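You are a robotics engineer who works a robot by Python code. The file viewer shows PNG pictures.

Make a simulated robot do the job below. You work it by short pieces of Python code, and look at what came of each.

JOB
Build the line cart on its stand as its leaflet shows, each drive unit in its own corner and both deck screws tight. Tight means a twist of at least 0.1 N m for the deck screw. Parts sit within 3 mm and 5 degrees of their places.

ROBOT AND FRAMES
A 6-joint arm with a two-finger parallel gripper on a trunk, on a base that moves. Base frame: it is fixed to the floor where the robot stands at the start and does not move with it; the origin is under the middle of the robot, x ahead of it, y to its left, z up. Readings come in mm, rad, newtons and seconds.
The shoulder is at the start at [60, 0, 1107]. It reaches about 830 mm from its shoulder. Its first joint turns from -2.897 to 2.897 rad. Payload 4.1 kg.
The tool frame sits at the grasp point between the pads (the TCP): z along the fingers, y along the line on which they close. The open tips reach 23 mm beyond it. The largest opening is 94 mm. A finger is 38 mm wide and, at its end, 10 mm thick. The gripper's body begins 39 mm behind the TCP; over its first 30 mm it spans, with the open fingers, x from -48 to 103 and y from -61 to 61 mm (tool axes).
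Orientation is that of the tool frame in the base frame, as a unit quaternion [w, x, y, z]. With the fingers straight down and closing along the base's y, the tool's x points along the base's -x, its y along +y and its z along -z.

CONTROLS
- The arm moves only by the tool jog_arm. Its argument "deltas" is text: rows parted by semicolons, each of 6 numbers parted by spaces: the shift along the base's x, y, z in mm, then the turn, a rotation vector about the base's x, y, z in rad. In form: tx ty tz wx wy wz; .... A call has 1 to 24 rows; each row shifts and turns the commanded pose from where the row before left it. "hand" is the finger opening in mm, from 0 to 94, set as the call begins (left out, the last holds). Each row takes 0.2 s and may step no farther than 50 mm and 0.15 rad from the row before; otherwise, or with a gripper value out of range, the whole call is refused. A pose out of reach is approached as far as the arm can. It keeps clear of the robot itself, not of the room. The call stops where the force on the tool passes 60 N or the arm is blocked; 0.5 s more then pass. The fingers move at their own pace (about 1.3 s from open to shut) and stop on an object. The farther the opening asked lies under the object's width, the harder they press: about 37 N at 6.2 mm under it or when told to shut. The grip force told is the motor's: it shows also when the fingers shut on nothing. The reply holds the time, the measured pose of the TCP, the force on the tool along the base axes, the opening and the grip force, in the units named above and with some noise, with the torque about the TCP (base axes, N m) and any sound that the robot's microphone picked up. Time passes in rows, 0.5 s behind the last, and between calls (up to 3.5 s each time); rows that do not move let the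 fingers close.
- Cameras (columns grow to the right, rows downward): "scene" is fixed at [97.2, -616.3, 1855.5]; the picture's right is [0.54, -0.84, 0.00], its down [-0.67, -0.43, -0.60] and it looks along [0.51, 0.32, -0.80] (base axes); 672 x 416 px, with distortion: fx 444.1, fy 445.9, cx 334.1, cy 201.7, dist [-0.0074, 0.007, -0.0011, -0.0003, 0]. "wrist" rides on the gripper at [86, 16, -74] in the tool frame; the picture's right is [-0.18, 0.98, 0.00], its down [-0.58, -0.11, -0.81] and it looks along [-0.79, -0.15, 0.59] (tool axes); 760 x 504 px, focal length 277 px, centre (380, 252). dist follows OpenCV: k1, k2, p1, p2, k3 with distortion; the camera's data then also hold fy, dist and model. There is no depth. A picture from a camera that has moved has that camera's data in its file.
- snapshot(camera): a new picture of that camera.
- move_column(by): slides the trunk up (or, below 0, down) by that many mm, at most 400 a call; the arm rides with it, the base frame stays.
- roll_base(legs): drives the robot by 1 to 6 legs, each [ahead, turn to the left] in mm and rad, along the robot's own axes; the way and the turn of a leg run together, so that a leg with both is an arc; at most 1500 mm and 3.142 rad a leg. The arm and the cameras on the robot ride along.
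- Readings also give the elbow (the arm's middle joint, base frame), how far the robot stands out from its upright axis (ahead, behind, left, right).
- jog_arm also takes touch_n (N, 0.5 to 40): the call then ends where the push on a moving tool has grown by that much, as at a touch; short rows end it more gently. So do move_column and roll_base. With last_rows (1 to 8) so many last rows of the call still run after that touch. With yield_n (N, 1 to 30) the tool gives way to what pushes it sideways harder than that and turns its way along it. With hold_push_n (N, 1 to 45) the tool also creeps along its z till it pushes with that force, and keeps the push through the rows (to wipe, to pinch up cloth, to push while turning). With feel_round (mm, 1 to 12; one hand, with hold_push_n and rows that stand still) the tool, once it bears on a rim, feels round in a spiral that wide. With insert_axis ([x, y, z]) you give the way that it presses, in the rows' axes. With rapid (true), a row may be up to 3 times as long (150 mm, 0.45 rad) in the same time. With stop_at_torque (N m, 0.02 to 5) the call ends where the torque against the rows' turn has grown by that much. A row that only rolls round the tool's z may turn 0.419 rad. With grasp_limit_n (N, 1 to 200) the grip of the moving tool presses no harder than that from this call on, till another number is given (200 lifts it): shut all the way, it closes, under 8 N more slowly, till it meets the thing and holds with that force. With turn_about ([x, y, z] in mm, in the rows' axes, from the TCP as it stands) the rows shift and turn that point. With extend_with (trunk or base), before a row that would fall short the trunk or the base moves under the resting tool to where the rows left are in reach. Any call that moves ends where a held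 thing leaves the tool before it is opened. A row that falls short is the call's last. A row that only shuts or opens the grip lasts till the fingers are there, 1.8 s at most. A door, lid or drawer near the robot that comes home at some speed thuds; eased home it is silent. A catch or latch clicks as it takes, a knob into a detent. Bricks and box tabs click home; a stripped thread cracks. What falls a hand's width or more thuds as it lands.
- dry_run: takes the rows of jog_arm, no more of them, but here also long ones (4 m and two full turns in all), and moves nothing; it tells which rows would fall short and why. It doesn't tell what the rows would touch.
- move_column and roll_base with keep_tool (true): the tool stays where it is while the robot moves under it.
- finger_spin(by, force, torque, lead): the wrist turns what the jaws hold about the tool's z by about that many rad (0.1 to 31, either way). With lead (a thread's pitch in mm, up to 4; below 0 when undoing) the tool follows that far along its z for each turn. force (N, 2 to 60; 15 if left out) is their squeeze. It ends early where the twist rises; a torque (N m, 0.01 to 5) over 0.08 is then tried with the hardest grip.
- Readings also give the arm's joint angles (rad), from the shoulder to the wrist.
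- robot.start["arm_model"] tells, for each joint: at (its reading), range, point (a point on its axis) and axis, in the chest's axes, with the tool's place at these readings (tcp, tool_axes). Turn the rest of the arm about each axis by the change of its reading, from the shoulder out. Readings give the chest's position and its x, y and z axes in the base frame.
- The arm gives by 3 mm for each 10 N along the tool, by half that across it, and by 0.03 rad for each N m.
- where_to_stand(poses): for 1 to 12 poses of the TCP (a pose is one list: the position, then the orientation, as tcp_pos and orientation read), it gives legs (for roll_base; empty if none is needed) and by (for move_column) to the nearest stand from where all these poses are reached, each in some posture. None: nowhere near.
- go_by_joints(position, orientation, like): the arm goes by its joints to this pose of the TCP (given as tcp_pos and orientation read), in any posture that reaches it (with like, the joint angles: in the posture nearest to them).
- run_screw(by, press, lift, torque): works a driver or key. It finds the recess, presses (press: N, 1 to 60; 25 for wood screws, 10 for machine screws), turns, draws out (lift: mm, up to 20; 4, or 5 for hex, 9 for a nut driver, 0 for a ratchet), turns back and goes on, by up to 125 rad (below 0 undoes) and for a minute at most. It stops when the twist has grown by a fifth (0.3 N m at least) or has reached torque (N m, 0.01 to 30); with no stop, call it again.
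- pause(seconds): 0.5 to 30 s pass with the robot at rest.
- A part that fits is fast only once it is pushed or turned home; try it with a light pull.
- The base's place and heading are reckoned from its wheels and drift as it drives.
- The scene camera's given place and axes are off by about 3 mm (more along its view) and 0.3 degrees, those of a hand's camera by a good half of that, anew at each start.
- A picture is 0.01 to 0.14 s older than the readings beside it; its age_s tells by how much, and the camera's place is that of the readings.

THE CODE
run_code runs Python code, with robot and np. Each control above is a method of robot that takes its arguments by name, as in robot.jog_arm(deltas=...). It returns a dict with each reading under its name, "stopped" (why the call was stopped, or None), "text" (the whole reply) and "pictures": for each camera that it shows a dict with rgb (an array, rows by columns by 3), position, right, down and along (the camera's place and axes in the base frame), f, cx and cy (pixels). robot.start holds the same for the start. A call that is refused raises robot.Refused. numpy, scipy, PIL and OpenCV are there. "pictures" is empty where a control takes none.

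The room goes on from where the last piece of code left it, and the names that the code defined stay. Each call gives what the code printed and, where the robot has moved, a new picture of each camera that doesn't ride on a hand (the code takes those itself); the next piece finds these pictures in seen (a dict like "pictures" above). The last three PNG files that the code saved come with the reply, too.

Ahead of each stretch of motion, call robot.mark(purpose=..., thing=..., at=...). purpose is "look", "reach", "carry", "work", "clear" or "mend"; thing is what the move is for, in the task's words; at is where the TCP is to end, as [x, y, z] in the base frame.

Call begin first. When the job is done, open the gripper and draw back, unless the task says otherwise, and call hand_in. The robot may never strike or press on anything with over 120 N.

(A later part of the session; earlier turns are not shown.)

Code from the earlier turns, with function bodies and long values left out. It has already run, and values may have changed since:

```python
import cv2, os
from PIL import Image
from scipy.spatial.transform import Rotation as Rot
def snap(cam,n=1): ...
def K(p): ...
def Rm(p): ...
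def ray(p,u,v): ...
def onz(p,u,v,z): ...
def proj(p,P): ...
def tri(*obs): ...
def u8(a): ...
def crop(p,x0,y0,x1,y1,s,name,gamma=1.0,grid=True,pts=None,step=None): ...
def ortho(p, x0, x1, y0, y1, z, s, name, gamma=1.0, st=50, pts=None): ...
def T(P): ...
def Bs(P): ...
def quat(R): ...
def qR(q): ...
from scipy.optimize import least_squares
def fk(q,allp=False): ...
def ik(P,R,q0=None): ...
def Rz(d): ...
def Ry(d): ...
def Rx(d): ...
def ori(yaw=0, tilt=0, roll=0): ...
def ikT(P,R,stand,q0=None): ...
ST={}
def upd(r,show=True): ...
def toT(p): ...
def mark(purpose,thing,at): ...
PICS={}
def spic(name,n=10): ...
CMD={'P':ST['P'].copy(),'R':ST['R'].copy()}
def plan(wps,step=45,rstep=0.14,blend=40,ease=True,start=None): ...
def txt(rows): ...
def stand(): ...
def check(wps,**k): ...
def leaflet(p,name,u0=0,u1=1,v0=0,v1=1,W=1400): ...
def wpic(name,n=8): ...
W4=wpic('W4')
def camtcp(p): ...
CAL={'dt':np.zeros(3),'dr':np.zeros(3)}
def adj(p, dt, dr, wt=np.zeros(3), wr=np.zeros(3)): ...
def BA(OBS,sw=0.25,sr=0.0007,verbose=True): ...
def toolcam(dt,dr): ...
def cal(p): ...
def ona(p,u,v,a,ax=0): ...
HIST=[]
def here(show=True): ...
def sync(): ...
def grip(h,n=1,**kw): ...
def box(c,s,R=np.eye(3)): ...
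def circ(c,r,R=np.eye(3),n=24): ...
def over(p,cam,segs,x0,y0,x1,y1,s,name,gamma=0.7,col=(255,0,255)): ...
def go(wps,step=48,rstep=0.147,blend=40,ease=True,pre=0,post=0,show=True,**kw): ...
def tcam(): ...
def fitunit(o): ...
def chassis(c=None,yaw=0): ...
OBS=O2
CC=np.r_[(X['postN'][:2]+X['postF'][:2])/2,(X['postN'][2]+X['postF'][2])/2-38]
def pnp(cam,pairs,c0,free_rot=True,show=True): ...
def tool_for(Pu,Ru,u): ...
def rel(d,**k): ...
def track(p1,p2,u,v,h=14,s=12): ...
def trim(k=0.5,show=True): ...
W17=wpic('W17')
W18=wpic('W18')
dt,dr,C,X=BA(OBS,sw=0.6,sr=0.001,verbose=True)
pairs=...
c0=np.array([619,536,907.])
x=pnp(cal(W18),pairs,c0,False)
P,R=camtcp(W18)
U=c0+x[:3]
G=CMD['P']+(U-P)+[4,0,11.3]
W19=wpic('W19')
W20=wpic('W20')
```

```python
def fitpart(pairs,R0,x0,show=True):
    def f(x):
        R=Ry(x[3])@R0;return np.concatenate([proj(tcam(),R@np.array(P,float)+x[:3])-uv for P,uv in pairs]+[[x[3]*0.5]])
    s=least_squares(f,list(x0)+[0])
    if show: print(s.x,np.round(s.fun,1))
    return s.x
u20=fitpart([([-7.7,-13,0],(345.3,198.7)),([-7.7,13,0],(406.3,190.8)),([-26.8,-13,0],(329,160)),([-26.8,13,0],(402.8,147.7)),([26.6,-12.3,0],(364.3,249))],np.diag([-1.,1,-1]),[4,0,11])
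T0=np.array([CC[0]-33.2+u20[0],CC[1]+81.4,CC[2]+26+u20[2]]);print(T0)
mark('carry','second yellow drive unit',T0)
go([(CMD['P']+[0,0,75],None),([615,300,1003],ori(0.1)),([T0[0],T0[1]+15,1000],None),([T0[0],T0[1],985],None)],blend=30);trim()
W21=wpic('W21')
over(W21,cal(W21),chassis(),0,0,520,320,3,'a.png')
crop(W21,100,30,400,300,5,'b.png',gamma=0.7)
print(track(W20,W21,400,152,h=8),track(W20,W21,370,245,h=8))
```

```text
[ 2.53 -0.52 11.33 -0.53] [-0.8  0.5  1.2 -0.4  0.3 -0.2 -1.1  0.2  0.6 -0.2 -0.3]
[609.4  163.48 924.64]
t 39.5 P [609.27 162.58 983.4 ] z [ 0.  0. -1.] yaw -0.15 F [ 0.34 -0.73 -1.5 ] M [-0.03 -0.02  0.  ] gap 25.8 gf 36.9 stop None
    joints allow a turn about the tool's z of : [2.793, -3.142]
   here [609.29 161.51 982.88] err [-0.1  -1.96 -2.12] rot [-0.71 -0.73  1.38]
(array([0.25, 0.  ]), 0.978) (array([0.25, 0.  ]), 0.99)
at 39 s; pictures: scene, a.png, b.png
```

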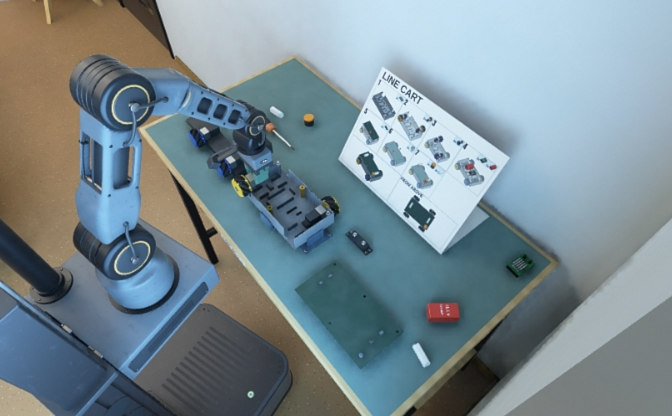

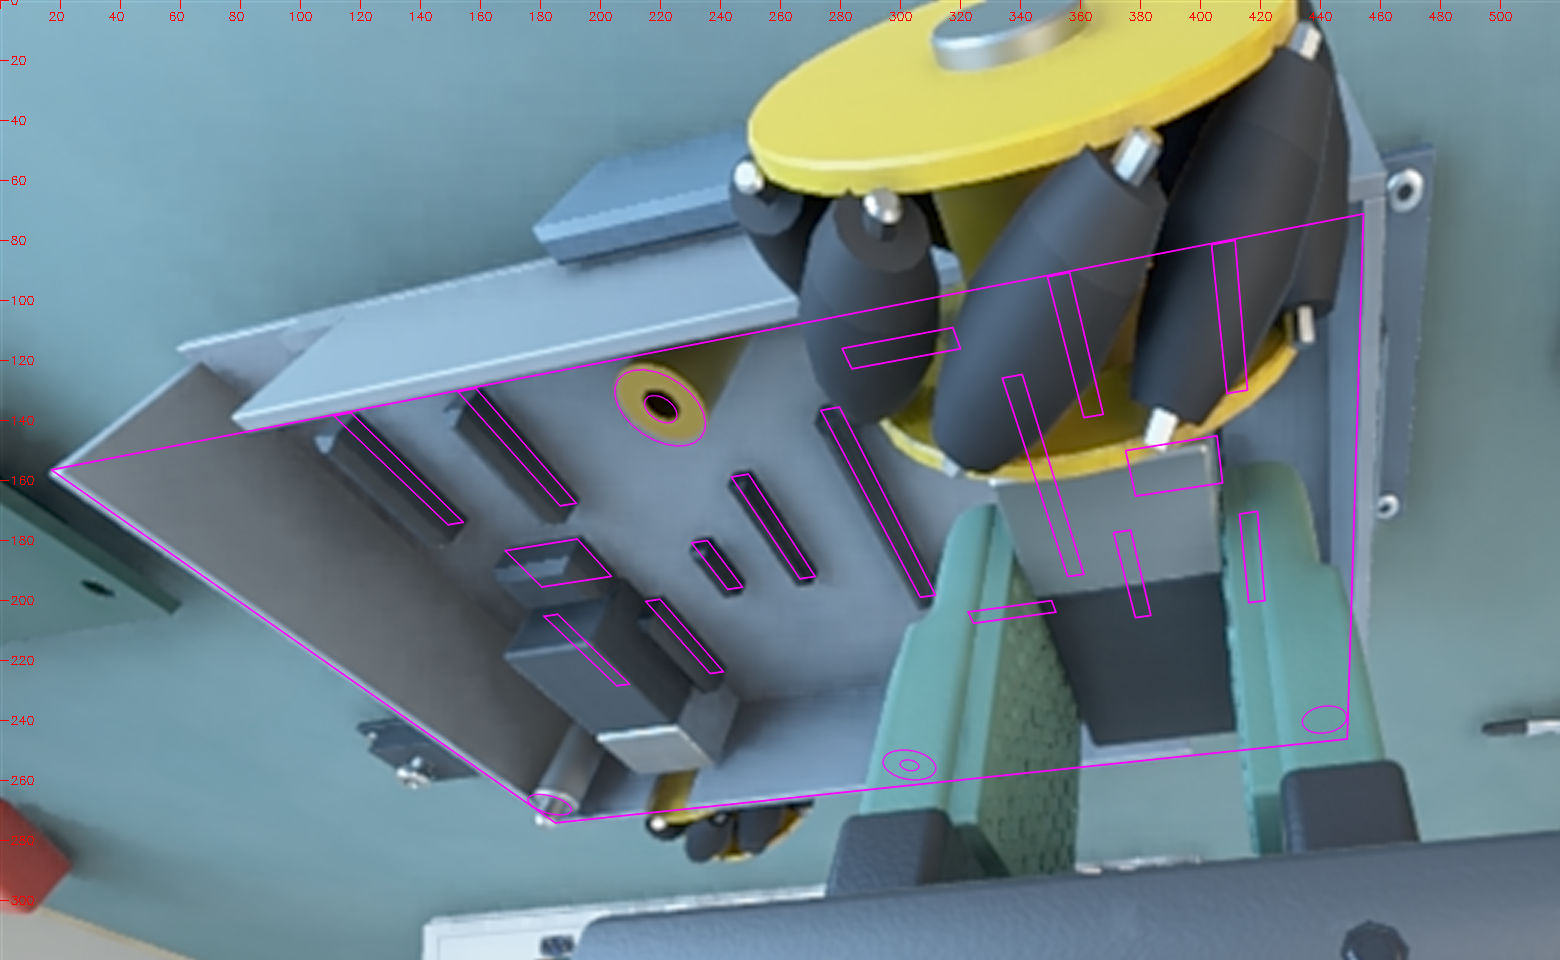

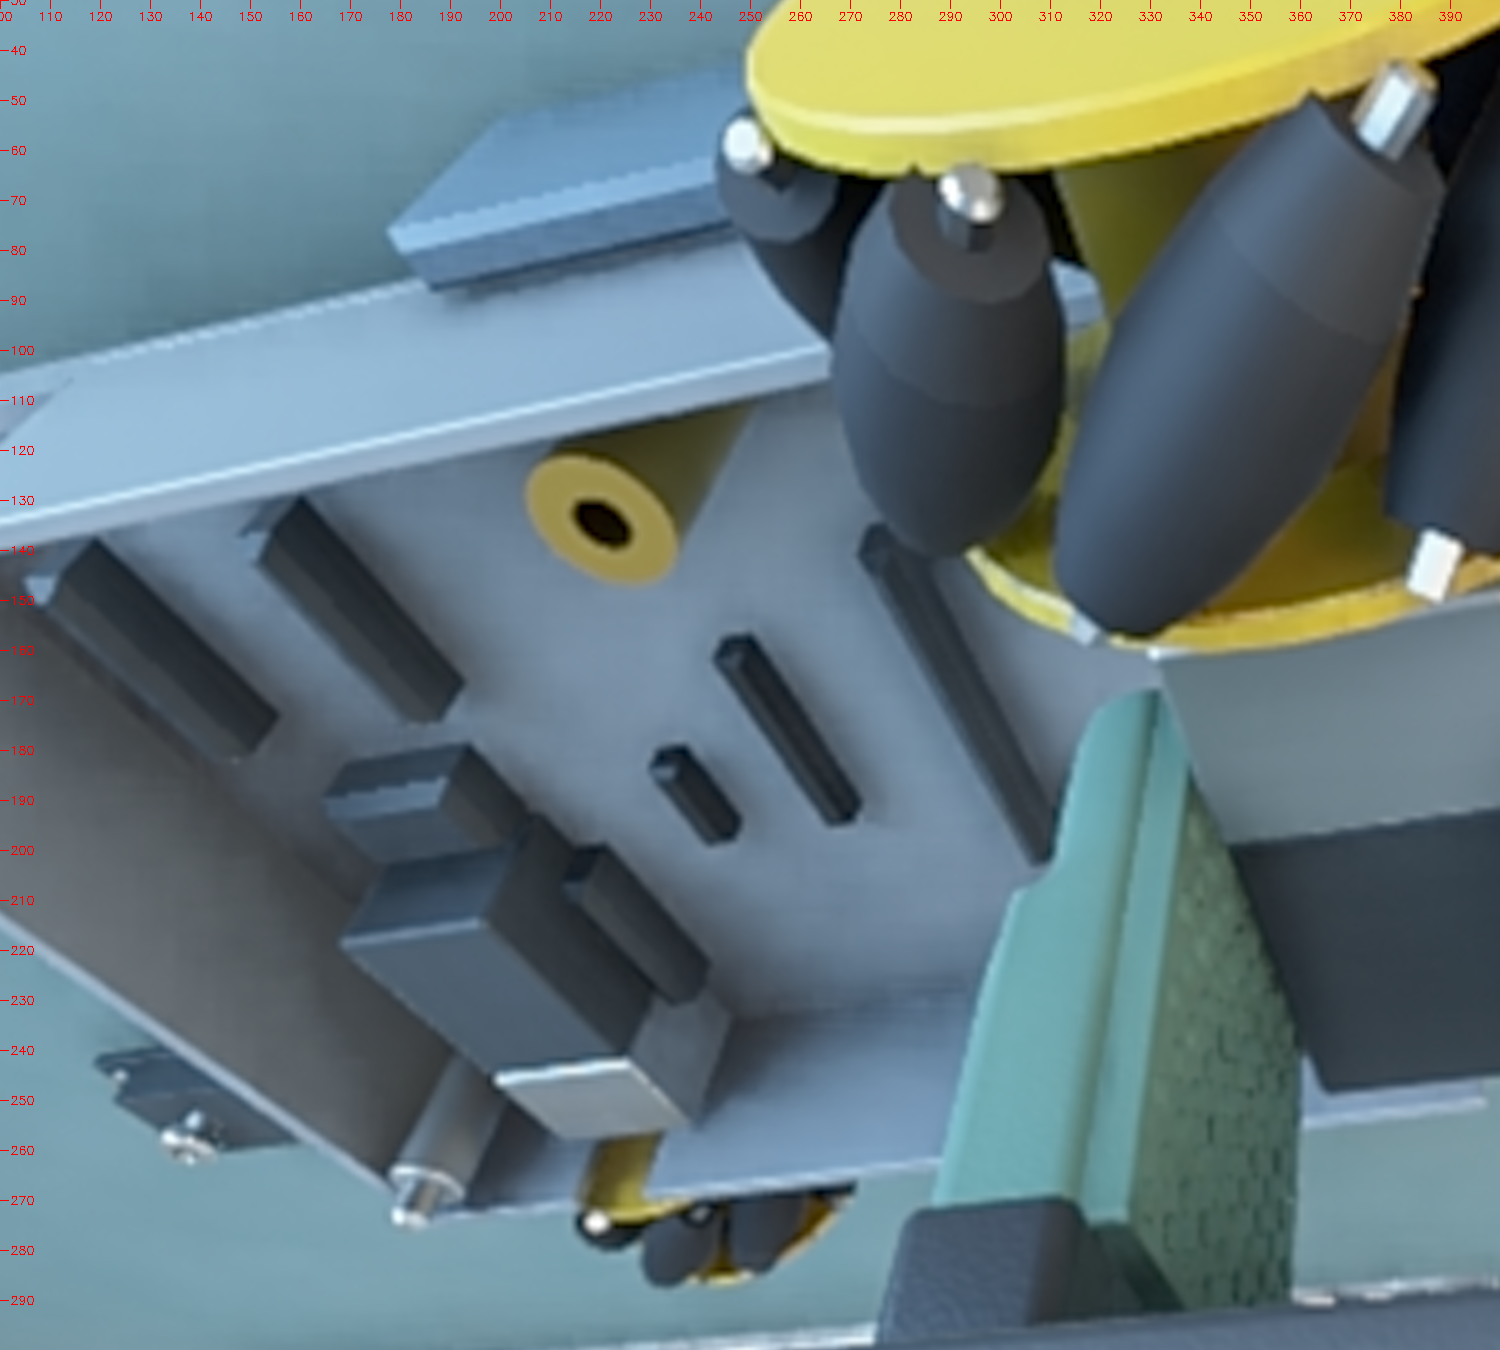

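```python
pairs=[([-52.7,0,38],(220.5,134.7)),([-65,119.7,38],(461.5,65.3)),([53,-111,38],(185.2,267.2)),([-6.3,-71,0],(193.7,178.6)),([-16,-17.7,0],(250.3,157)),([0,-38.9,0],(238,179)),([-16,-63.4,0],(193,166.7))]
x=pnp(cal(W21),pairs,CC);x=pnp(cal(W21),pairs,CC,False)
P,R=camtcp(W21);Rc=Rz(x[5])
for n,v in dict(nose_bot=[27,0,26],tail_bot=[-27,0,26]).items(): print(n,Rc.T@(P+R@(np.array(v)+u20[:3])-CC-x[:3]))
print('wall',[Rc.T@(onz(cal(W21),u,v,CC[2]+38+x[2])-CC-x[:3]) for u,v in[(265,106.3),(265,98.5),(317,95.5)]])
```

```text
shift [ 0.62  0.1  -0.94] rot deg [ 0.94  0.01 -0.01] res [ 0.4  2.2  0.  -0.7 -1.  -1.2  0.3 -0.3  0.   0.6 -1.4  0.3  0.7 -0.2  0.   0.  -0. ]
shift [ 1.1  -0.36 -2.1 ] rot deg [ 0.   0.  -0.3] res [ 2.4  1.7 -0.1 -1.1 -1.5 -0.6 -0.1 -0.   0.2  0.4 -1.5  0.2  0.4 -0.   0.1  0.  -0.1]
nose_bot [-61.79  78.84  60.31]
tail_bot [-7.79 79.29 60.35]
wall [array([-63.14,  29.21,  38.  ]), array([-66.44,  31.  ,  38.  ]), array([-63.53,  55.19,  38.  ])]
at 39 s; pictures: none, as the robot has not moved
```

```python
G0=dict(H=38,px=52.7,wx=62.0,wo=65.0,wy=119.7,py=111.0,bx=6.3,b1=71.,b2=92.,r0=16.,r1=46.,ry1=63.4,ry2=67.8,ry3=95.1,ry4=99.5,hx=16.,h1=22.,h2=17.7,h3=43.,h4=38.9,fx=35.4,fy1=17.9,fy2=41.9,nt=75.5,lx=28.,ly=48.5,Hp=38.,sx=0.)
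def model(g):
    g=type('g',(),g)
    return dict(postN=[-g.px,0,g.Hp],postF=[g.px,0,g.Hp],cNL=[-g.wo,g.wy,g.H],pinL=[g.px,g.py,g.Hp],pinR=[g.px,-g.py,g.Hp],fwL=[g.wx,g.nt,g.H],nwR=[-g.wo,-g.nt,g.H],nwL=[-g.wo,g.nt,g.H],
     bR1=[-g.bx,-g.b2,0],bR2=[-g.bx,-g.b1,0],bLn=[-g.bx,g.b1,0],bLf=[g.bx,g.b1,0],
     a=[-g.r1,-g.ry4,0],a2=[-g.r1,-g.ry3,0],b=[-g.r1,-g.ry2,0],b2=[-g.r1,-g.ry1,0],b3=[-g.r0,-g.ry1,0],a3=[-g.r0,-g.ry3,0],d=[g.r0,-g.ry4,0],d2=[g.r0,-g.ry3,0],e=[g.r0,-g.ry2,0],e2=[g.r0,-g.ry1,0],e3=[g.r1,-g.ry1,0],
     h=[g.sx,-g.h3,0],h2=[g.sx,-g.h4,0],i=[-g.hx,-g.h1,0],i2=[-g.hx,-g.h2,0],i3=[g.hx,-g.h2,0],rF1=[g.fx,g.fy1,0],rF2=[g.fx,g.fy2,0],rN=[-g.fx,g.fy1,0],rLn=[-g.lx,g.ly,0],rLf=[g.lx,g.ly,0],
     r1=[g.r1,g.ry1,0],r2=[g.r0,g.ry1,0],r3=[-g.r0,g.ry1,0],r4=[-g.r1,g.ry1,0],r5=[g.r1,g.ry3,0],r6=[g.r0,g.ry3,0],r7=[-g.r0,g.ry3,0],r8=[-g.r1,g.ry3,0])
CO={'W1':dict(postN=(468.4,151.9),postF=(444.8,205.3),cNL=(550.8,154.3),pinR=(381.6,198.7),fwL=(483.3,212.5)),
'W2':dict(postN=(465,163),postF=(369.5,239.4),pinL=(448.3,278.5),pinR=(245.3,176.3),fwL=(419.3,270.3),nwR=(393.5,69.5),bLn=(463.5,208.8),rF1=(395,207.8),rLn=(467.3,184.2),a=(338.4,39.6),a2=(345,45.8),b=(380.3,77),b2=(385.6,82),bR1=(317,101.4),bR2=(342.8,120),d=(293,119.4),d2=(298,122.8),e=(330.8,144.3),e2=(335.2,147.2),h=(368.2,148.2),h2=(372,151),i=(401,149.2),i2=(405,152.4)),
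'W3':dict(postN=(494.8,8.3),cNL=(445.8,212.4),pinL=(287.3,194.3),fwL=(260.7,148.5),nwL=(465,162.5),bLf=(356,116.7),bLn=(373.8,118),r1=(295.7,101.5),r2=(341,104.6),r3=(389.5,108.8),r4=(432.5,112),r5=(302.7,145),r6=(342.3,147.6),r7=(385,150.5),r8=(423.2,153),rLf=(321.5,79),rLn=(410,86.3),rN=(433.2,27.8),rF1=(301.6,14.6)),
'W7':dict(postF=(527.3,156.7),bR1=(350,48.6),bR2=(389,40.6),h=(442.3,42.7),e=(399.6,83.5),d=(347.2,94.6),fwL=(663.8,150.2),rF1=(545.5,89.7),rF2=(589.5,81.3)),
'W8':dict(postF=(548.2,208.2),bR1=(341,86),bR2=(389.3,76),h=(453.2,78),h2=(464,76),e=(401.3,120.6),d=(340.3,132),rF1=(572.3,124.3),rF2=(624.2,115.7),i=(511,23.3)),
'W9':dict(postF=(545.4,205.2),e=(405.7,135.3),rF1=(555.5,143.3),rF2=(600.5,135.8),h=(447.3,96.8),bR2=(395,94.7)),
'W21':dict(postN=(220.5,134.7),cNL=(461.5,65.3),pinR=(185.2,267.2),bR2=(193.7,178.6),i2=(250.3,157),h2=(238,179),b3=(193,166.7),a3=(155.6,173),e2=(221.3,199),i3=(272.3,190.5),e3=(242,222.7),nwR=(77,138.7))}
def geoBA(usef=True):
    ks=list(G0);cams=list(CO)
    def un(x):
        g={k:G0[k]+v for k,v in zip(ks,x)};o=len(ks);Cs={}
        for i,c in enumerate(cams):
            w=x[o+2+6*i:o+8+6*i];q=adj(cal(PICS[c]),np.zeros(3),np.zeros(3),w[:3],w[3:]/1000);q['f']=277.2+x[o];q['dist']=np.array([x[o+1]/100,0,0,0,0]);Cs[c]=q
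        return g,Cs
    def f(x):
        g,Cs=un(x);M=model(g);o=len(ks);r=[x[:o]/3,x[o:o+2]/(3 if usef else 0.001)]
        for i,c in enumerate(cams):
            w=x[o+2+6*i:o+8+6*i];k=30 if c=='W8' else 1 if c in('W1','W2','W3','W7') else 2
            r+=[w[:3]/0.7/k,w[3:]/2.5/k]
            r.append(((proj(Cs[c],np.array([M[n] for n in CO[c]])+CC)-np.array(list(CO[c].values())))/0.35).ravel())
        return np.concatenate(r)
    s=least_squares(f,np.zeros(len(ks)+2+6*len(cams)),loss='soft_l1',f_scale=1.5);g,Cs=un(s.x);M=model(g);o=len(ks)
    print('cost',s.cost,'df,k1',s.x[o:o+2]);print({k:round(float(v),2) for k,v in g.items()})
    for i,c in enumerate(cams):
        e=proj(Cs[c],np.array([M[n] for n in CO[c]])+CC)-np.array(list(CO[c].values()))
        print(c,s.x[o+2+6*i:o+8+6*i],'rms',e.std().round(2),{n:v.round(1).tolist() for n,v in zip(CO[c],e) if abs(v).max()>0.7})
    return g,Cs
g,Cs=geoBA(True);g,Cs=geoBA(False)
```

```text
cost 53.53440088450559 df,k1 [ 0.44 -0.11]
{'H': 38.3, 'px': 52.85, 'wx': 61.81, 'wo': 64.53, 'wy': 118.86, 'py': 110.6, 'bx': 6.13, 'b1': 70.63, 'b2': 92.05, 'r0': 16.09, 'r1': 45.7, 'ry1': 63.31, 'ry2': 67.79, 'ry3': 95.09, 'ry4': 99.63, 'hx': 15.72, 'h1': 22.09, 'h2': 17.55, 'h3': 42.94, 'h4': 38.38, 'fx': 35.42, 'fy1': 17.84, 'fy2': 41.81, 'nt': 74.47, 'lx': 27.63, 'ly': 48.4, 'Hp': 37.95, 'sx': 0.22}
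W1 [ 0.23  0.12  0.09  1.61 -1.35 -1.23] rms 0.17 {}
W2 [ 0.33  0.56  0.78 -2.55 -1.67 -1.82] rms 0.28 {'fwL': [0.2, 0.7]}
W3 [-0.49 -0.24  0.41 -0.34  3.04 -2.64] rms 0.16 {}
W7 [ 0.02 -0.23 -0.18  0.09  0.08  0.31] rms 0.27 {}
W8 [ -7.52  -0.25  -6.17   1.5  -69.4   -6.03] rms 0.19 {}
W9 [ 0.88 -0.35 -0.8   4.76  0.8  -8.97] rms 0.21 {}
W21 [-0.15  0.82 -0.49 -8.28 -1.31 -0.76] rms 0.54 {'postN': [0.4, 1.1], 'cNL': [0.1, -1.6], 'pinR': [-1.0, -0.5], 'h2': [-0.9, 0.3]}
cost 54.146572571993616 df,k1 [ 0. -0.]
{'H': 38.33, 'px': 52.87, 'wx': 61.86, 'wo': 64.54, 'wy': 118.97, 'py': 110.67, 'bx': 6.14, 'b1': 70.67, 'b2': 92.1, 'r0': 16.09, 'r1': 45.72, 'ry1': 63.34, 'ry2': 67.82, 'ry3': 95.11, 'ry4': 99.66, 'hx': 15.71, 'h1': 22.13, 'h2': 17.57, 'h3': 42.96, 'h4': 38.41, 'fx': 35.44, 'fy1': 17.88, 'fy2': 41.82, 'nt': 74.46, 'lx': 27.66, 'ly': 48.41, 'Hp': 38.0, 'sx': 0.22}
W1 [ 0.28  0.11  0.1   1.53 -1.61 -1.44] rms 0.16 {}
W2 [ 0.38  0.65  0.76 -2.59 -1.8  -2.07] rms 0.28 {}
W3 [-0.49 -0.25  0.42  0.22  3.11 -2.61] rms 0.17 {}
W7 [ 0.08 -0.29 -0.15  0.07 -0.03  0.4 ] rms 0.28 {}
W8 [ -7.44  -0.38  -6.17   1.87 -69.41  -5.68] rms 0.19 {}
W9 [ 0.95 -0.42 -0.81  4.78  0.76 -8.79] rms 0.21 {}
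W21 [-0.23  0.77 -0.33 -7.53 -1.61 -0.4 ] rms 0.53 {'postN': [0.5, 1.1], 'cNL': [0.0, -1.5], 'pinR': [-1.0, -0.5], 'h2': [-0.9, 0.3]}
at 39 s; pictures: none, as the robot has not moved
```

```python
M=model(g)
o1=crop(W21,435,45,485,95,12,'a.png',gamma=0.8);o2=crop(W21,60,110,110,160,12,'a.png');o3=crop(W21,195,110,245,160,12,'a.png')
Image.fromarray(np.hstack([o1,o2,o3])).save('a.png')
```

```text
at 39 s; pictures: a.png
```

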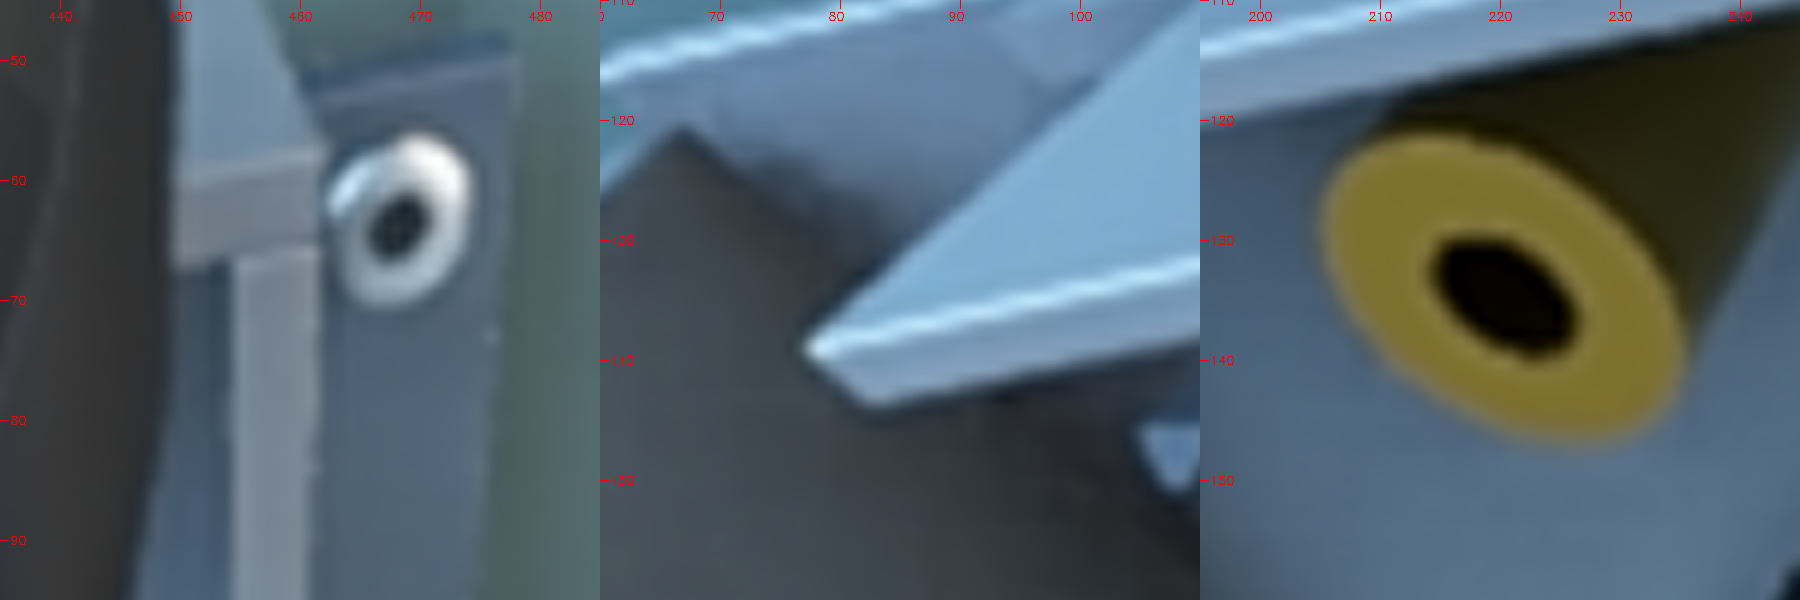

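```python
CO['W21']['cNL']=(462,57.3);CO['W21']['postN']=(220.3,134.7)
g,Cs=geoBA(False);M=model(g)
def locate(p,o,rs=3.0,show=True):
    # pose of the chassis in the picture's own frame; returns centre, rotation
    cam=cal(p);Pm=np.array([M[n] if isinstance(n,str) else n for n in o],float);uv=np.array(list(o.values()))
    def f(x):
        R=Rot.from_rotvec(x[3:]/1000).as_matrix()
        return np.r_[((proj(cam,Pm@R.T+CC+x[:3])-uv)/0.4).ravel(),x[3:]/[rs,rs,12],x[:3]/10]
    s=least_squares(f,np.zeros(6),loss='soft_l1',f_scale=1.5)
    if show: print('chassis',CC+s.x[:3],'rot mrad',s.x[3:],'res',np.round(s.fun[:-6]*0.4,1))
    return CC+s.x[:3],Rot.from_rotvec(s.x[3:]/1000).as_matrix()
c,Rc=locate(W21,CO['W21'])
P,R=camtcp(W21)
for n,v in dict(nose_bot=[27,0,26],tail_bot=[-27,0,26]).items(): print(n,Rc.T@(P+R@(np.array(v)+u20[:3])-c))
```

```text
cost 37.75816823595775 df,k1 [ 0. -0.]
{'H': 38.05, 'px': 52.72, 'wx': 61.89, 'wo': 64.63, 'wy': 119.44, 'py': 110.7, 'bx': 6.13, 'b1': 70.67, 'b2': 92.1, 'r0': 16.12, 'r1': 45.69, 'ry1': 63.4, 'ry2': 67.81, 'ry3': 95.13, 'ry4': 99.67, 'hx': 15.68, 'h1': 22.13, 'h2': 17.61, 'h3': 42.96, 'h4': 38.42, 'fx': 35.4, 'fy1': 17.89, 'fy2': 41.78, 'nt': 74.52, 'lx': 27.64, 'ly': 48.43, 'Hp': 38.07, 'sx': 0.24}
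W1 [ 0.25  0.07  0.21  1.58 -1.44 -1.24] rms 0.13 {}
W2 [ 0.32  0.51  0.65 -2.07 -2.27 -1.85] rms 0.27 {}
W3 [-0.38 -0.28  0.23  0.84  3.51 -2.31] rms 0.15 {}
W7 [ 0.14 -0.2  -0.23 -0.43  0.13  0.61] rms 0.27 {}
W8 [ -7.48  -0.3   -6.21   1.29 -69.87  -5.51] rms 0.19 {}
W9 [ 0.87 -0.35 -0.9   4.33  0.13 -8.28] rms 0.22 {}
W21 [ 1.42  0.5   0.7  -0.98 -0.39 -9.33] rms 0.22 {'h2': [-0.8, 0.0]}
chassis [639.47  82.81 886.48] rot mrad [0.94 0.09 9.43] res [ 0.2 -0.  -0.   0.  -0.2  0.1  0.4  0.2  0.  -0.1 -0.8  0.1 -0.  -0.1  0.1  0.2 -0.  -0.2  0.  -0.1  0.2 -0.1 -0.1  0. ]
nose_bot [-58.95  78.69  58.97]
tail_bot [-4.95 78.35 59.02]
at 39 s; pictures: none, as the robot has not moved
```

```python
def aim(p,c,Rc,u,pos,Rrel,zup=True):
    # command that brings the held point u (tool frame) to pos (chassis frame), tool at Rrel (chassis frame)
    P,R=camtcp(p);yaw=np.degrees(np.arctan2(Rc[1,0],Rc[0,0]));Rt=Rz(yaw)@Rrel
    Pt=c+Rc@np.array(pos,float)-Rt@np.array(u[:3],float)
    return CMD['P']+(Pt-P),Rt
u=np.array([u20[0],-0.2,u20[2]+26])
wp=[aim(W21,c,Rc,u,q,ori(0)) for q in([-33.3,81.4,49],[-33.3,81.4,32],[-34.6,81.4,20],[-34.6,81.4,-4])]
print([w[0] for w in wp])
r=go(wp,step=5,ease=False,blend=3,touch_n=8);here()
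W22=wpic('W22')
over(W22,cal(W22),chassis(c,0.54),0,60,520,340,3,'a.png')
print(track(W20,W22,400,152,h=8),track(W20,W22,350,198,h=8))
```

```text
[array([607.99, 165.26, 974.05]), array([607.99, 165.28, 957.05]), array([606.68, 165.28, 945.05]), array([606.68, 165.3 , 921.05])]
t 41.4 P [606.57 166.33 960.1 ] z [-0. -0. -1.] yaw 0.54 F [ 0.63  0.31 -1.6 ] M [-0.04  0.01 -0.05] gap 25.8 gf 37.0 stop stopped in row 7: the force on the tool changed by as much as was asked; the commanded pose now lies on the row's line, as far along as the tool got
    joints allow a turn about the tool's z of : [2.793, -3.142]
    stopped in row 7 : the force on the tool changed by as much as was asked; the commanded pose now lies on the row's line, as far along as the tool got
   here [607.57 167.12 958.93] err [0. 0. 0.] rot [ 0. -0.  0.]
(array([0., 0.]), 0.986) (array([0., 0.]), 0.996)
at 41 s; pictures: scene, a.png
```

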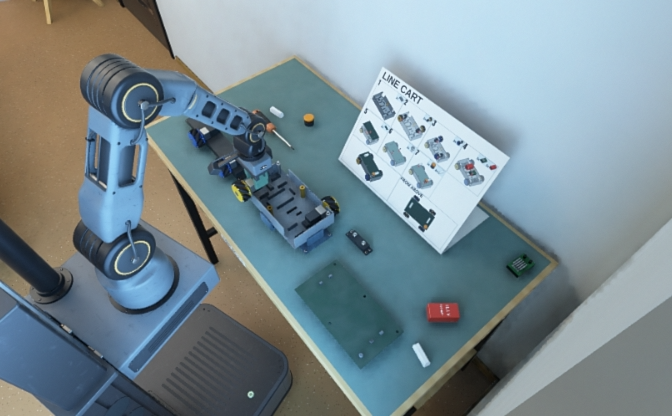

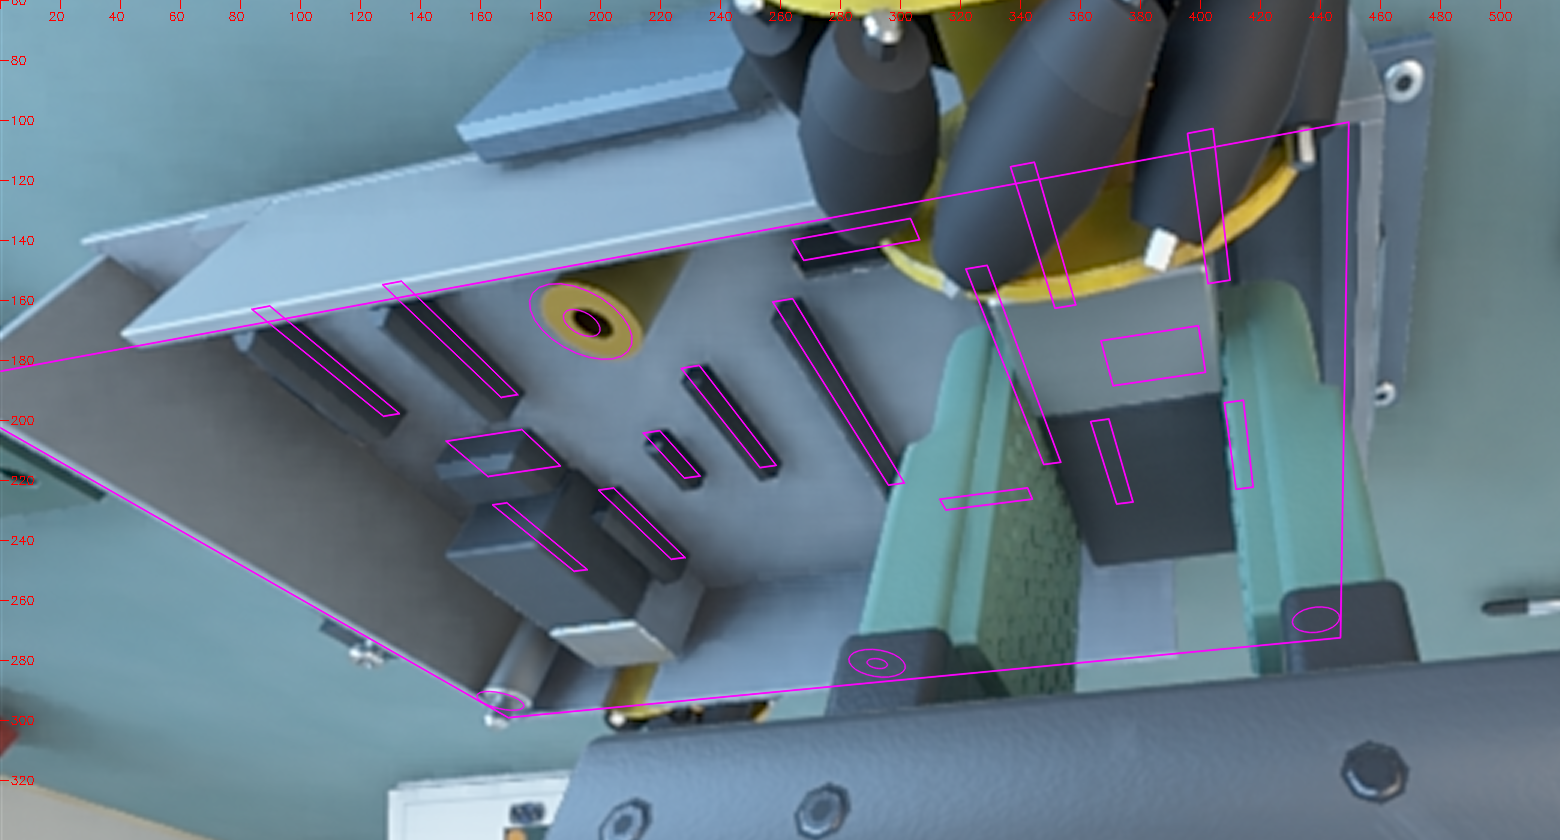

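```python
def inframe(p,c,Rc):
    q=dict(cal(p));q['position']=Rc.T@(q['position']-c)
    for k in['right','down','along']: q[k]=Rc.T@q[k]
    return q
def match(ref,uvr,Pz,new,h=7,s=7):
    # ref,new: cameras in the chassis frame
    P=onz(ref,uvr[0],uvr[1],Pz);u0=proj(new,P)
    if not(h<u0[0]<760-h and h<u0[1]<504-h): return None,0
    k=4;g1=np.arange(-h*k,h*k+1)/k;U,V=np.meshgrid(u0[0]+g1,u0[1]+g1)
    D=np.stack([(U-380)/277.2,(V-252)/277.2,np.ones_like(U)],-1)@Rm(new);Q=new['position']+D*((Pz-new['position'][2])/D[...,2])[...,None]
    m=proj(ref,Q).astype(np.float32);tpl=cv2.remap(ref['rgb'].astype(np.float32),m[...,0],m[...,1],cv2.INTER_CUBIC).mean(2)
    g2=np.arange(-(h+s)*k,(h+s)*k+1)/k;U,V=np.meshgrid(u0[0]+g2,u0[1]+g2)
    im=cv2.remap(new['rgb'].astype(np.float32),U.astype(np.float32),V.astype(np.float32),cv2.INTER_CUBIC).mean(2)
    r=cv2.matchTemplate(im,tpl,cv2.TM_CCOEFF_NORMED);_,mx,_,l=cv2.minMaxLoc(r)
    return u0+np.array(l)/k-s,mx
REF={}
for n in ['W2','W3','W7','W9','W21']:
    REF[n]=inframe(PICS[n],*locate(PICS[n],CO[n],show=False))
CH={'c':c,'R':Rc}
def auto(p,refs=None,thr=0.88,rs=3.0,s=7,show=True):
    new=inframe(p,CH['c'],CH['R']);best={}
    for rn in (refs or REF):
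        for n,uv in CO[rn].items():
            q,mx=match(REF[rn],uv,M[n][2],new,s=s)
            if mx>thr and mx>best.get(n,(0,0))[1]: best[n]=(q,mx)
    o={n:tuple(v[0]) for n,v in best.items()}
    c,Rc=locate(p,o,rs,False)
    cam=inframe(p,c,Rc);e={n:np.linalg.norm(proj(cam,M[n])-uv) for n,uv in o.items()}
    o={n:v for n,v in o.items() if e[n]<1.3}
    c,Rc=locate(p,o,rs,False)
    if show: print('chassis',c,'rot mrad',1000*Rot.from_matrix(Rc).as_rotvec(),{n:round(float(v),1) for n,v in e.items()})
    return c,Rc
def held(p,c,Rc,pts):
    P,R=camtcp(p)
    for n,v in pts.items(): print('  ',n,Rc.T@(P+R@np.array(v,float)-c))
c,Rc=auto(W22,['W21'],rs=60)
held(W22,c,Rc,dict(nose=u+[27,0,0],tail=u-[27,0,0]))
over(W22,inframe(W22,c,Rc),chassis(np.zeros(3)),0,60,520,340,3,'a.png')
```

```text
chassis [639.81  84.41 886.45] rot mrad [ 4.82 -1.05  8.06] {'postN': 0.2, 'bR2': 0.3, 'i2': 0.1, 'h2': 1.0, 'b3': 0.2, 'a3': 0.3, 'e2': 0.2, 'i3': 0.4, 'e3': 0.2, 'nwR': 0.2}
   nose [-61.14  82.94  34.87]
   tail [-7.14 83.01 34.71]
at 41 s; pictures: a.png
```

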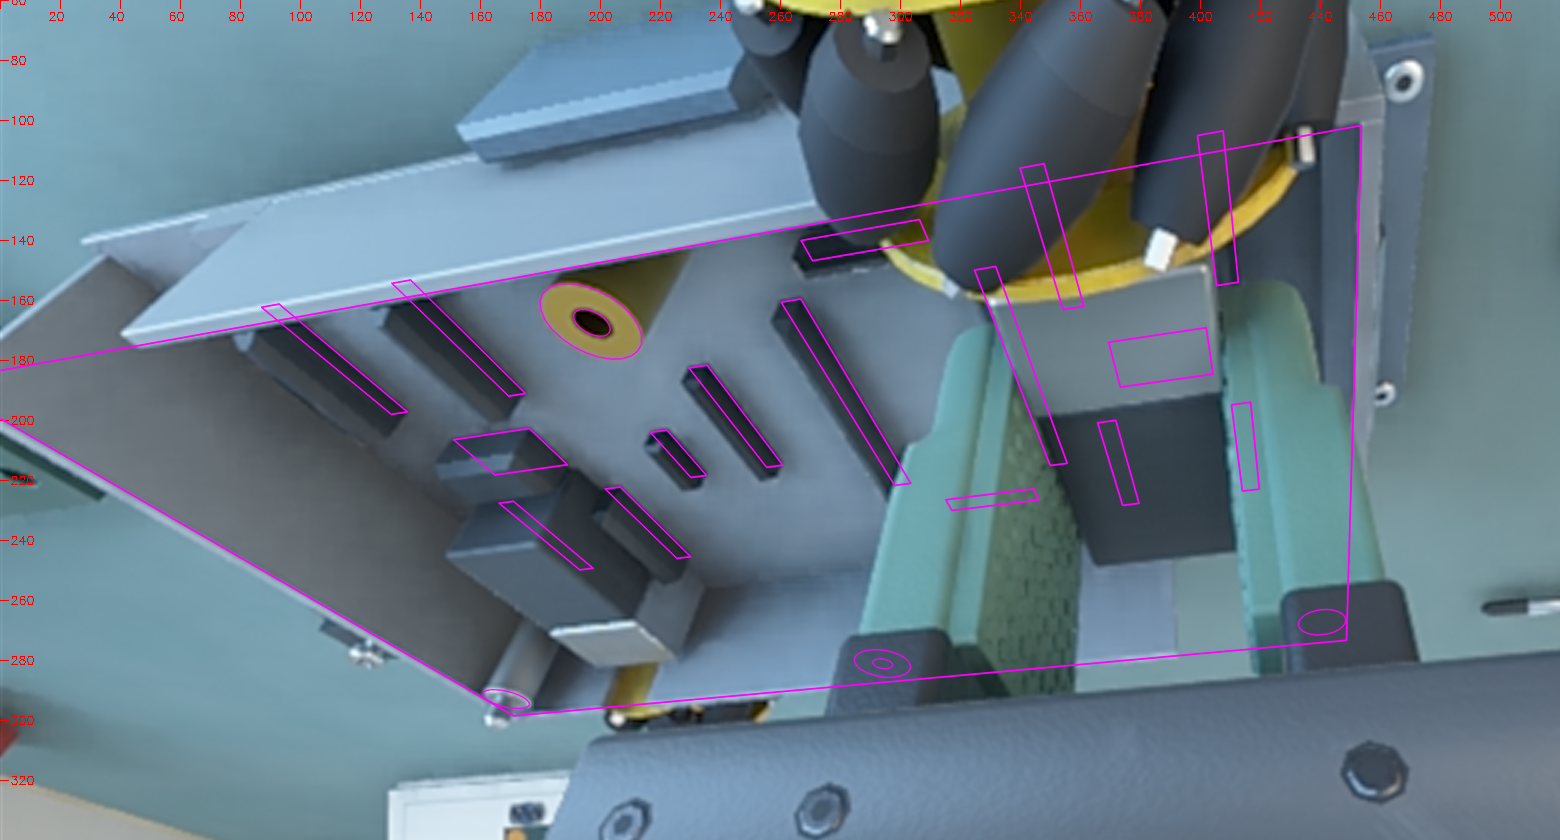

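```python
c,Rc=auto(W22,['W21'])
wp=[aim(W22,c,Rc,u,q,ori(0)) for q in([-34.0,81.6,29],[-34.3,81.6,18],[-34.3,81.6,-5])]
print([w[0] for w in wp])
r=go(wp,step=4.5,ease=False,blend=2,touch_n=9);here()
W23=wpic('W23')
c,Rc=auto(W23,['W21'],rs=30)
held(W23,c,Rc,dict(nose=u+[27,0,0],tail=u-[27,0,0]))
over(W23,inframe(W23,c,Rc),chassis(np.zeros(3)),0,60,520,340,3,'a.png')
print(track(W20,W23,400,152,h=8),track(W20,W23,350,198,h=8))
```

```text
chassis [639.8   84.38 886.32] rot mrad [ 2.69 -0.49  8.36] {'postN': 0.3, 'bR2': 0.3, 'i2': 0.1, 'h2': 1.1, 'b3': 0.2, 'a3': 0.3, 'e2': 0.2, 'i3': 0.5, 'e3': 0.2, 'nwR': 0.1}
[array([607.64, 165.83, 952.85]), array([607.34, 165.86, 941.85]), array([607.35, 165.92, 918.85])]
t 42.4 P [606.94 164.87 958.5 ] z [-0. -0. -1.] yaw 0.43 F [ 0.54  0.28 -1.5 ] M [ 0.02 -0.02  0.02] gap 25.8 gf 37.2 stop stopped in row 2: the force on the tool changed by as much as was asked; the commanded pose now lies on the row's line, as far along as the tool got
    joints allow a turn about the tool's z of : [2.793, -3.142]
    stopped in row 2 : the force on the tool changed by as much as was asked; the commanded pose now lies on the row's line, as far along as the tool got
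   here [607.72 164.18 958.66] err [0. 0. 0.] rot [-0. -0. -0.]
chassis [638.75  82.32 886.35] rot mrad [ 4.38 -2.52  8.2 ] {'postN': 0.2, 'bR2': 0.4, 'i2': 0.2, 'h2': 0.8, 'b3': 0.1, 'a3': 0.2, 'e2': 0.1, 'i3': 0.3, 'e3': 0.1, 'nwR': 0.2}
   nose [-59.99  82.11  34.92]
   tail [-5.99 82.09 34.51]
(array([0.25, 0.  ]), 0.988) (array([0., 0.]), 0.996)
at 42 s; pictures: scene, a.png
```

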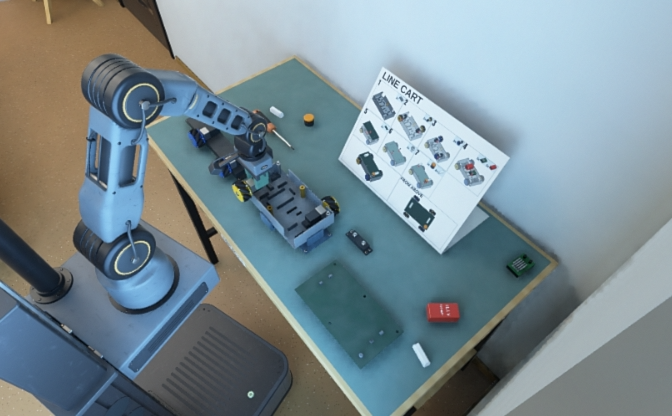

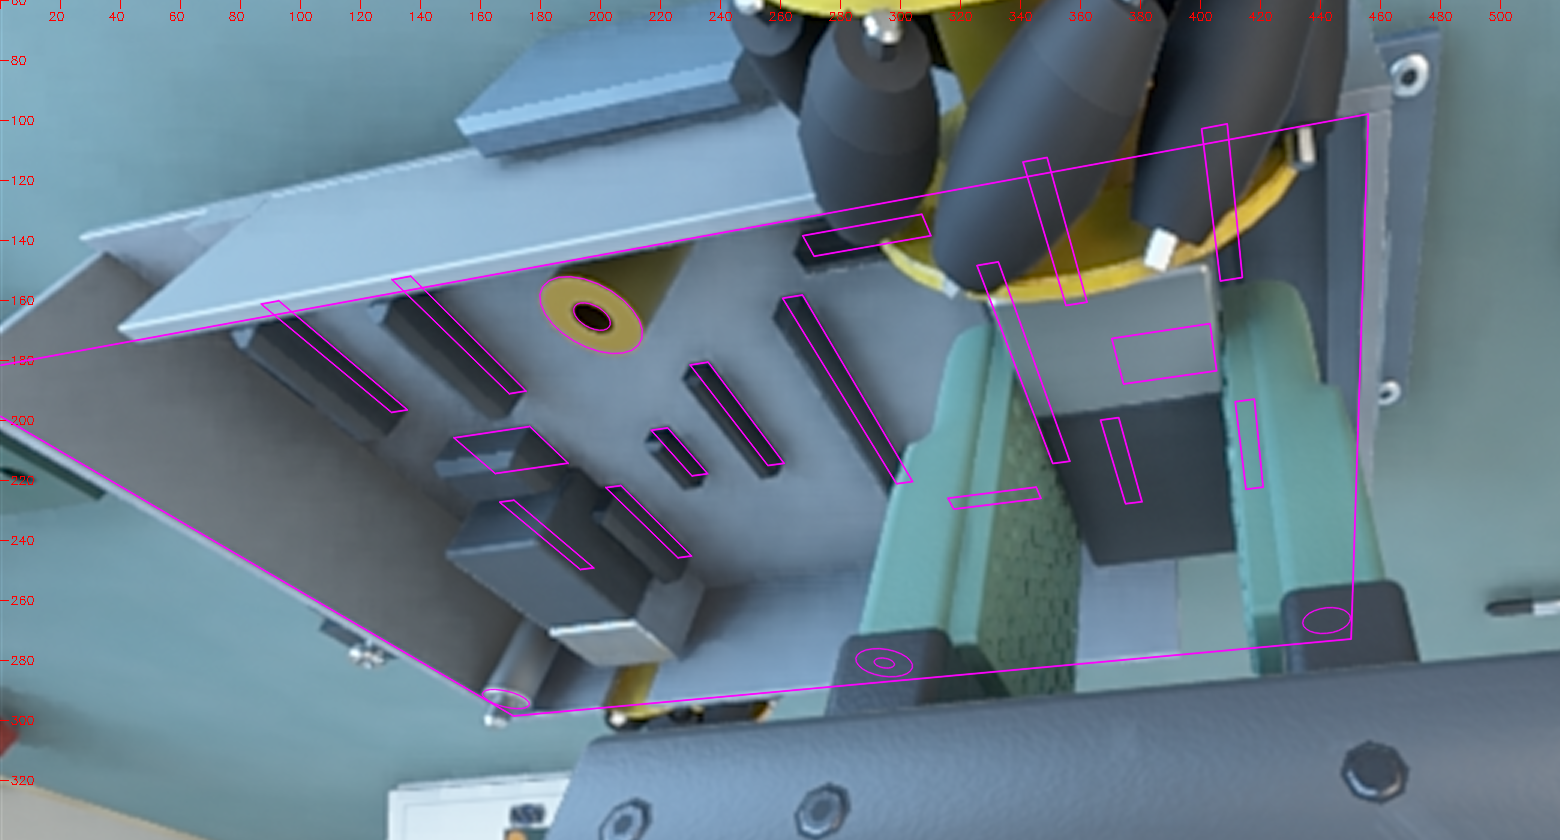

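```python
o1=crop(W19,315,135,425,260,7.5,'a.png',gamma=0.7);o2=crop(W23,315,135,425,260,7.5,'a.png',gamma=0.7)
Image.fromarray(np.hstack([o1,o2])).save('a.png')
crop(W19,60,100,300,290,6,'b.png',gamma=0.6)
crop(W4,130,150,230,230,12,'c.png',gamma=0.6)
```

```text
at 42 s; pictures: a.png, b.png, c.png
```

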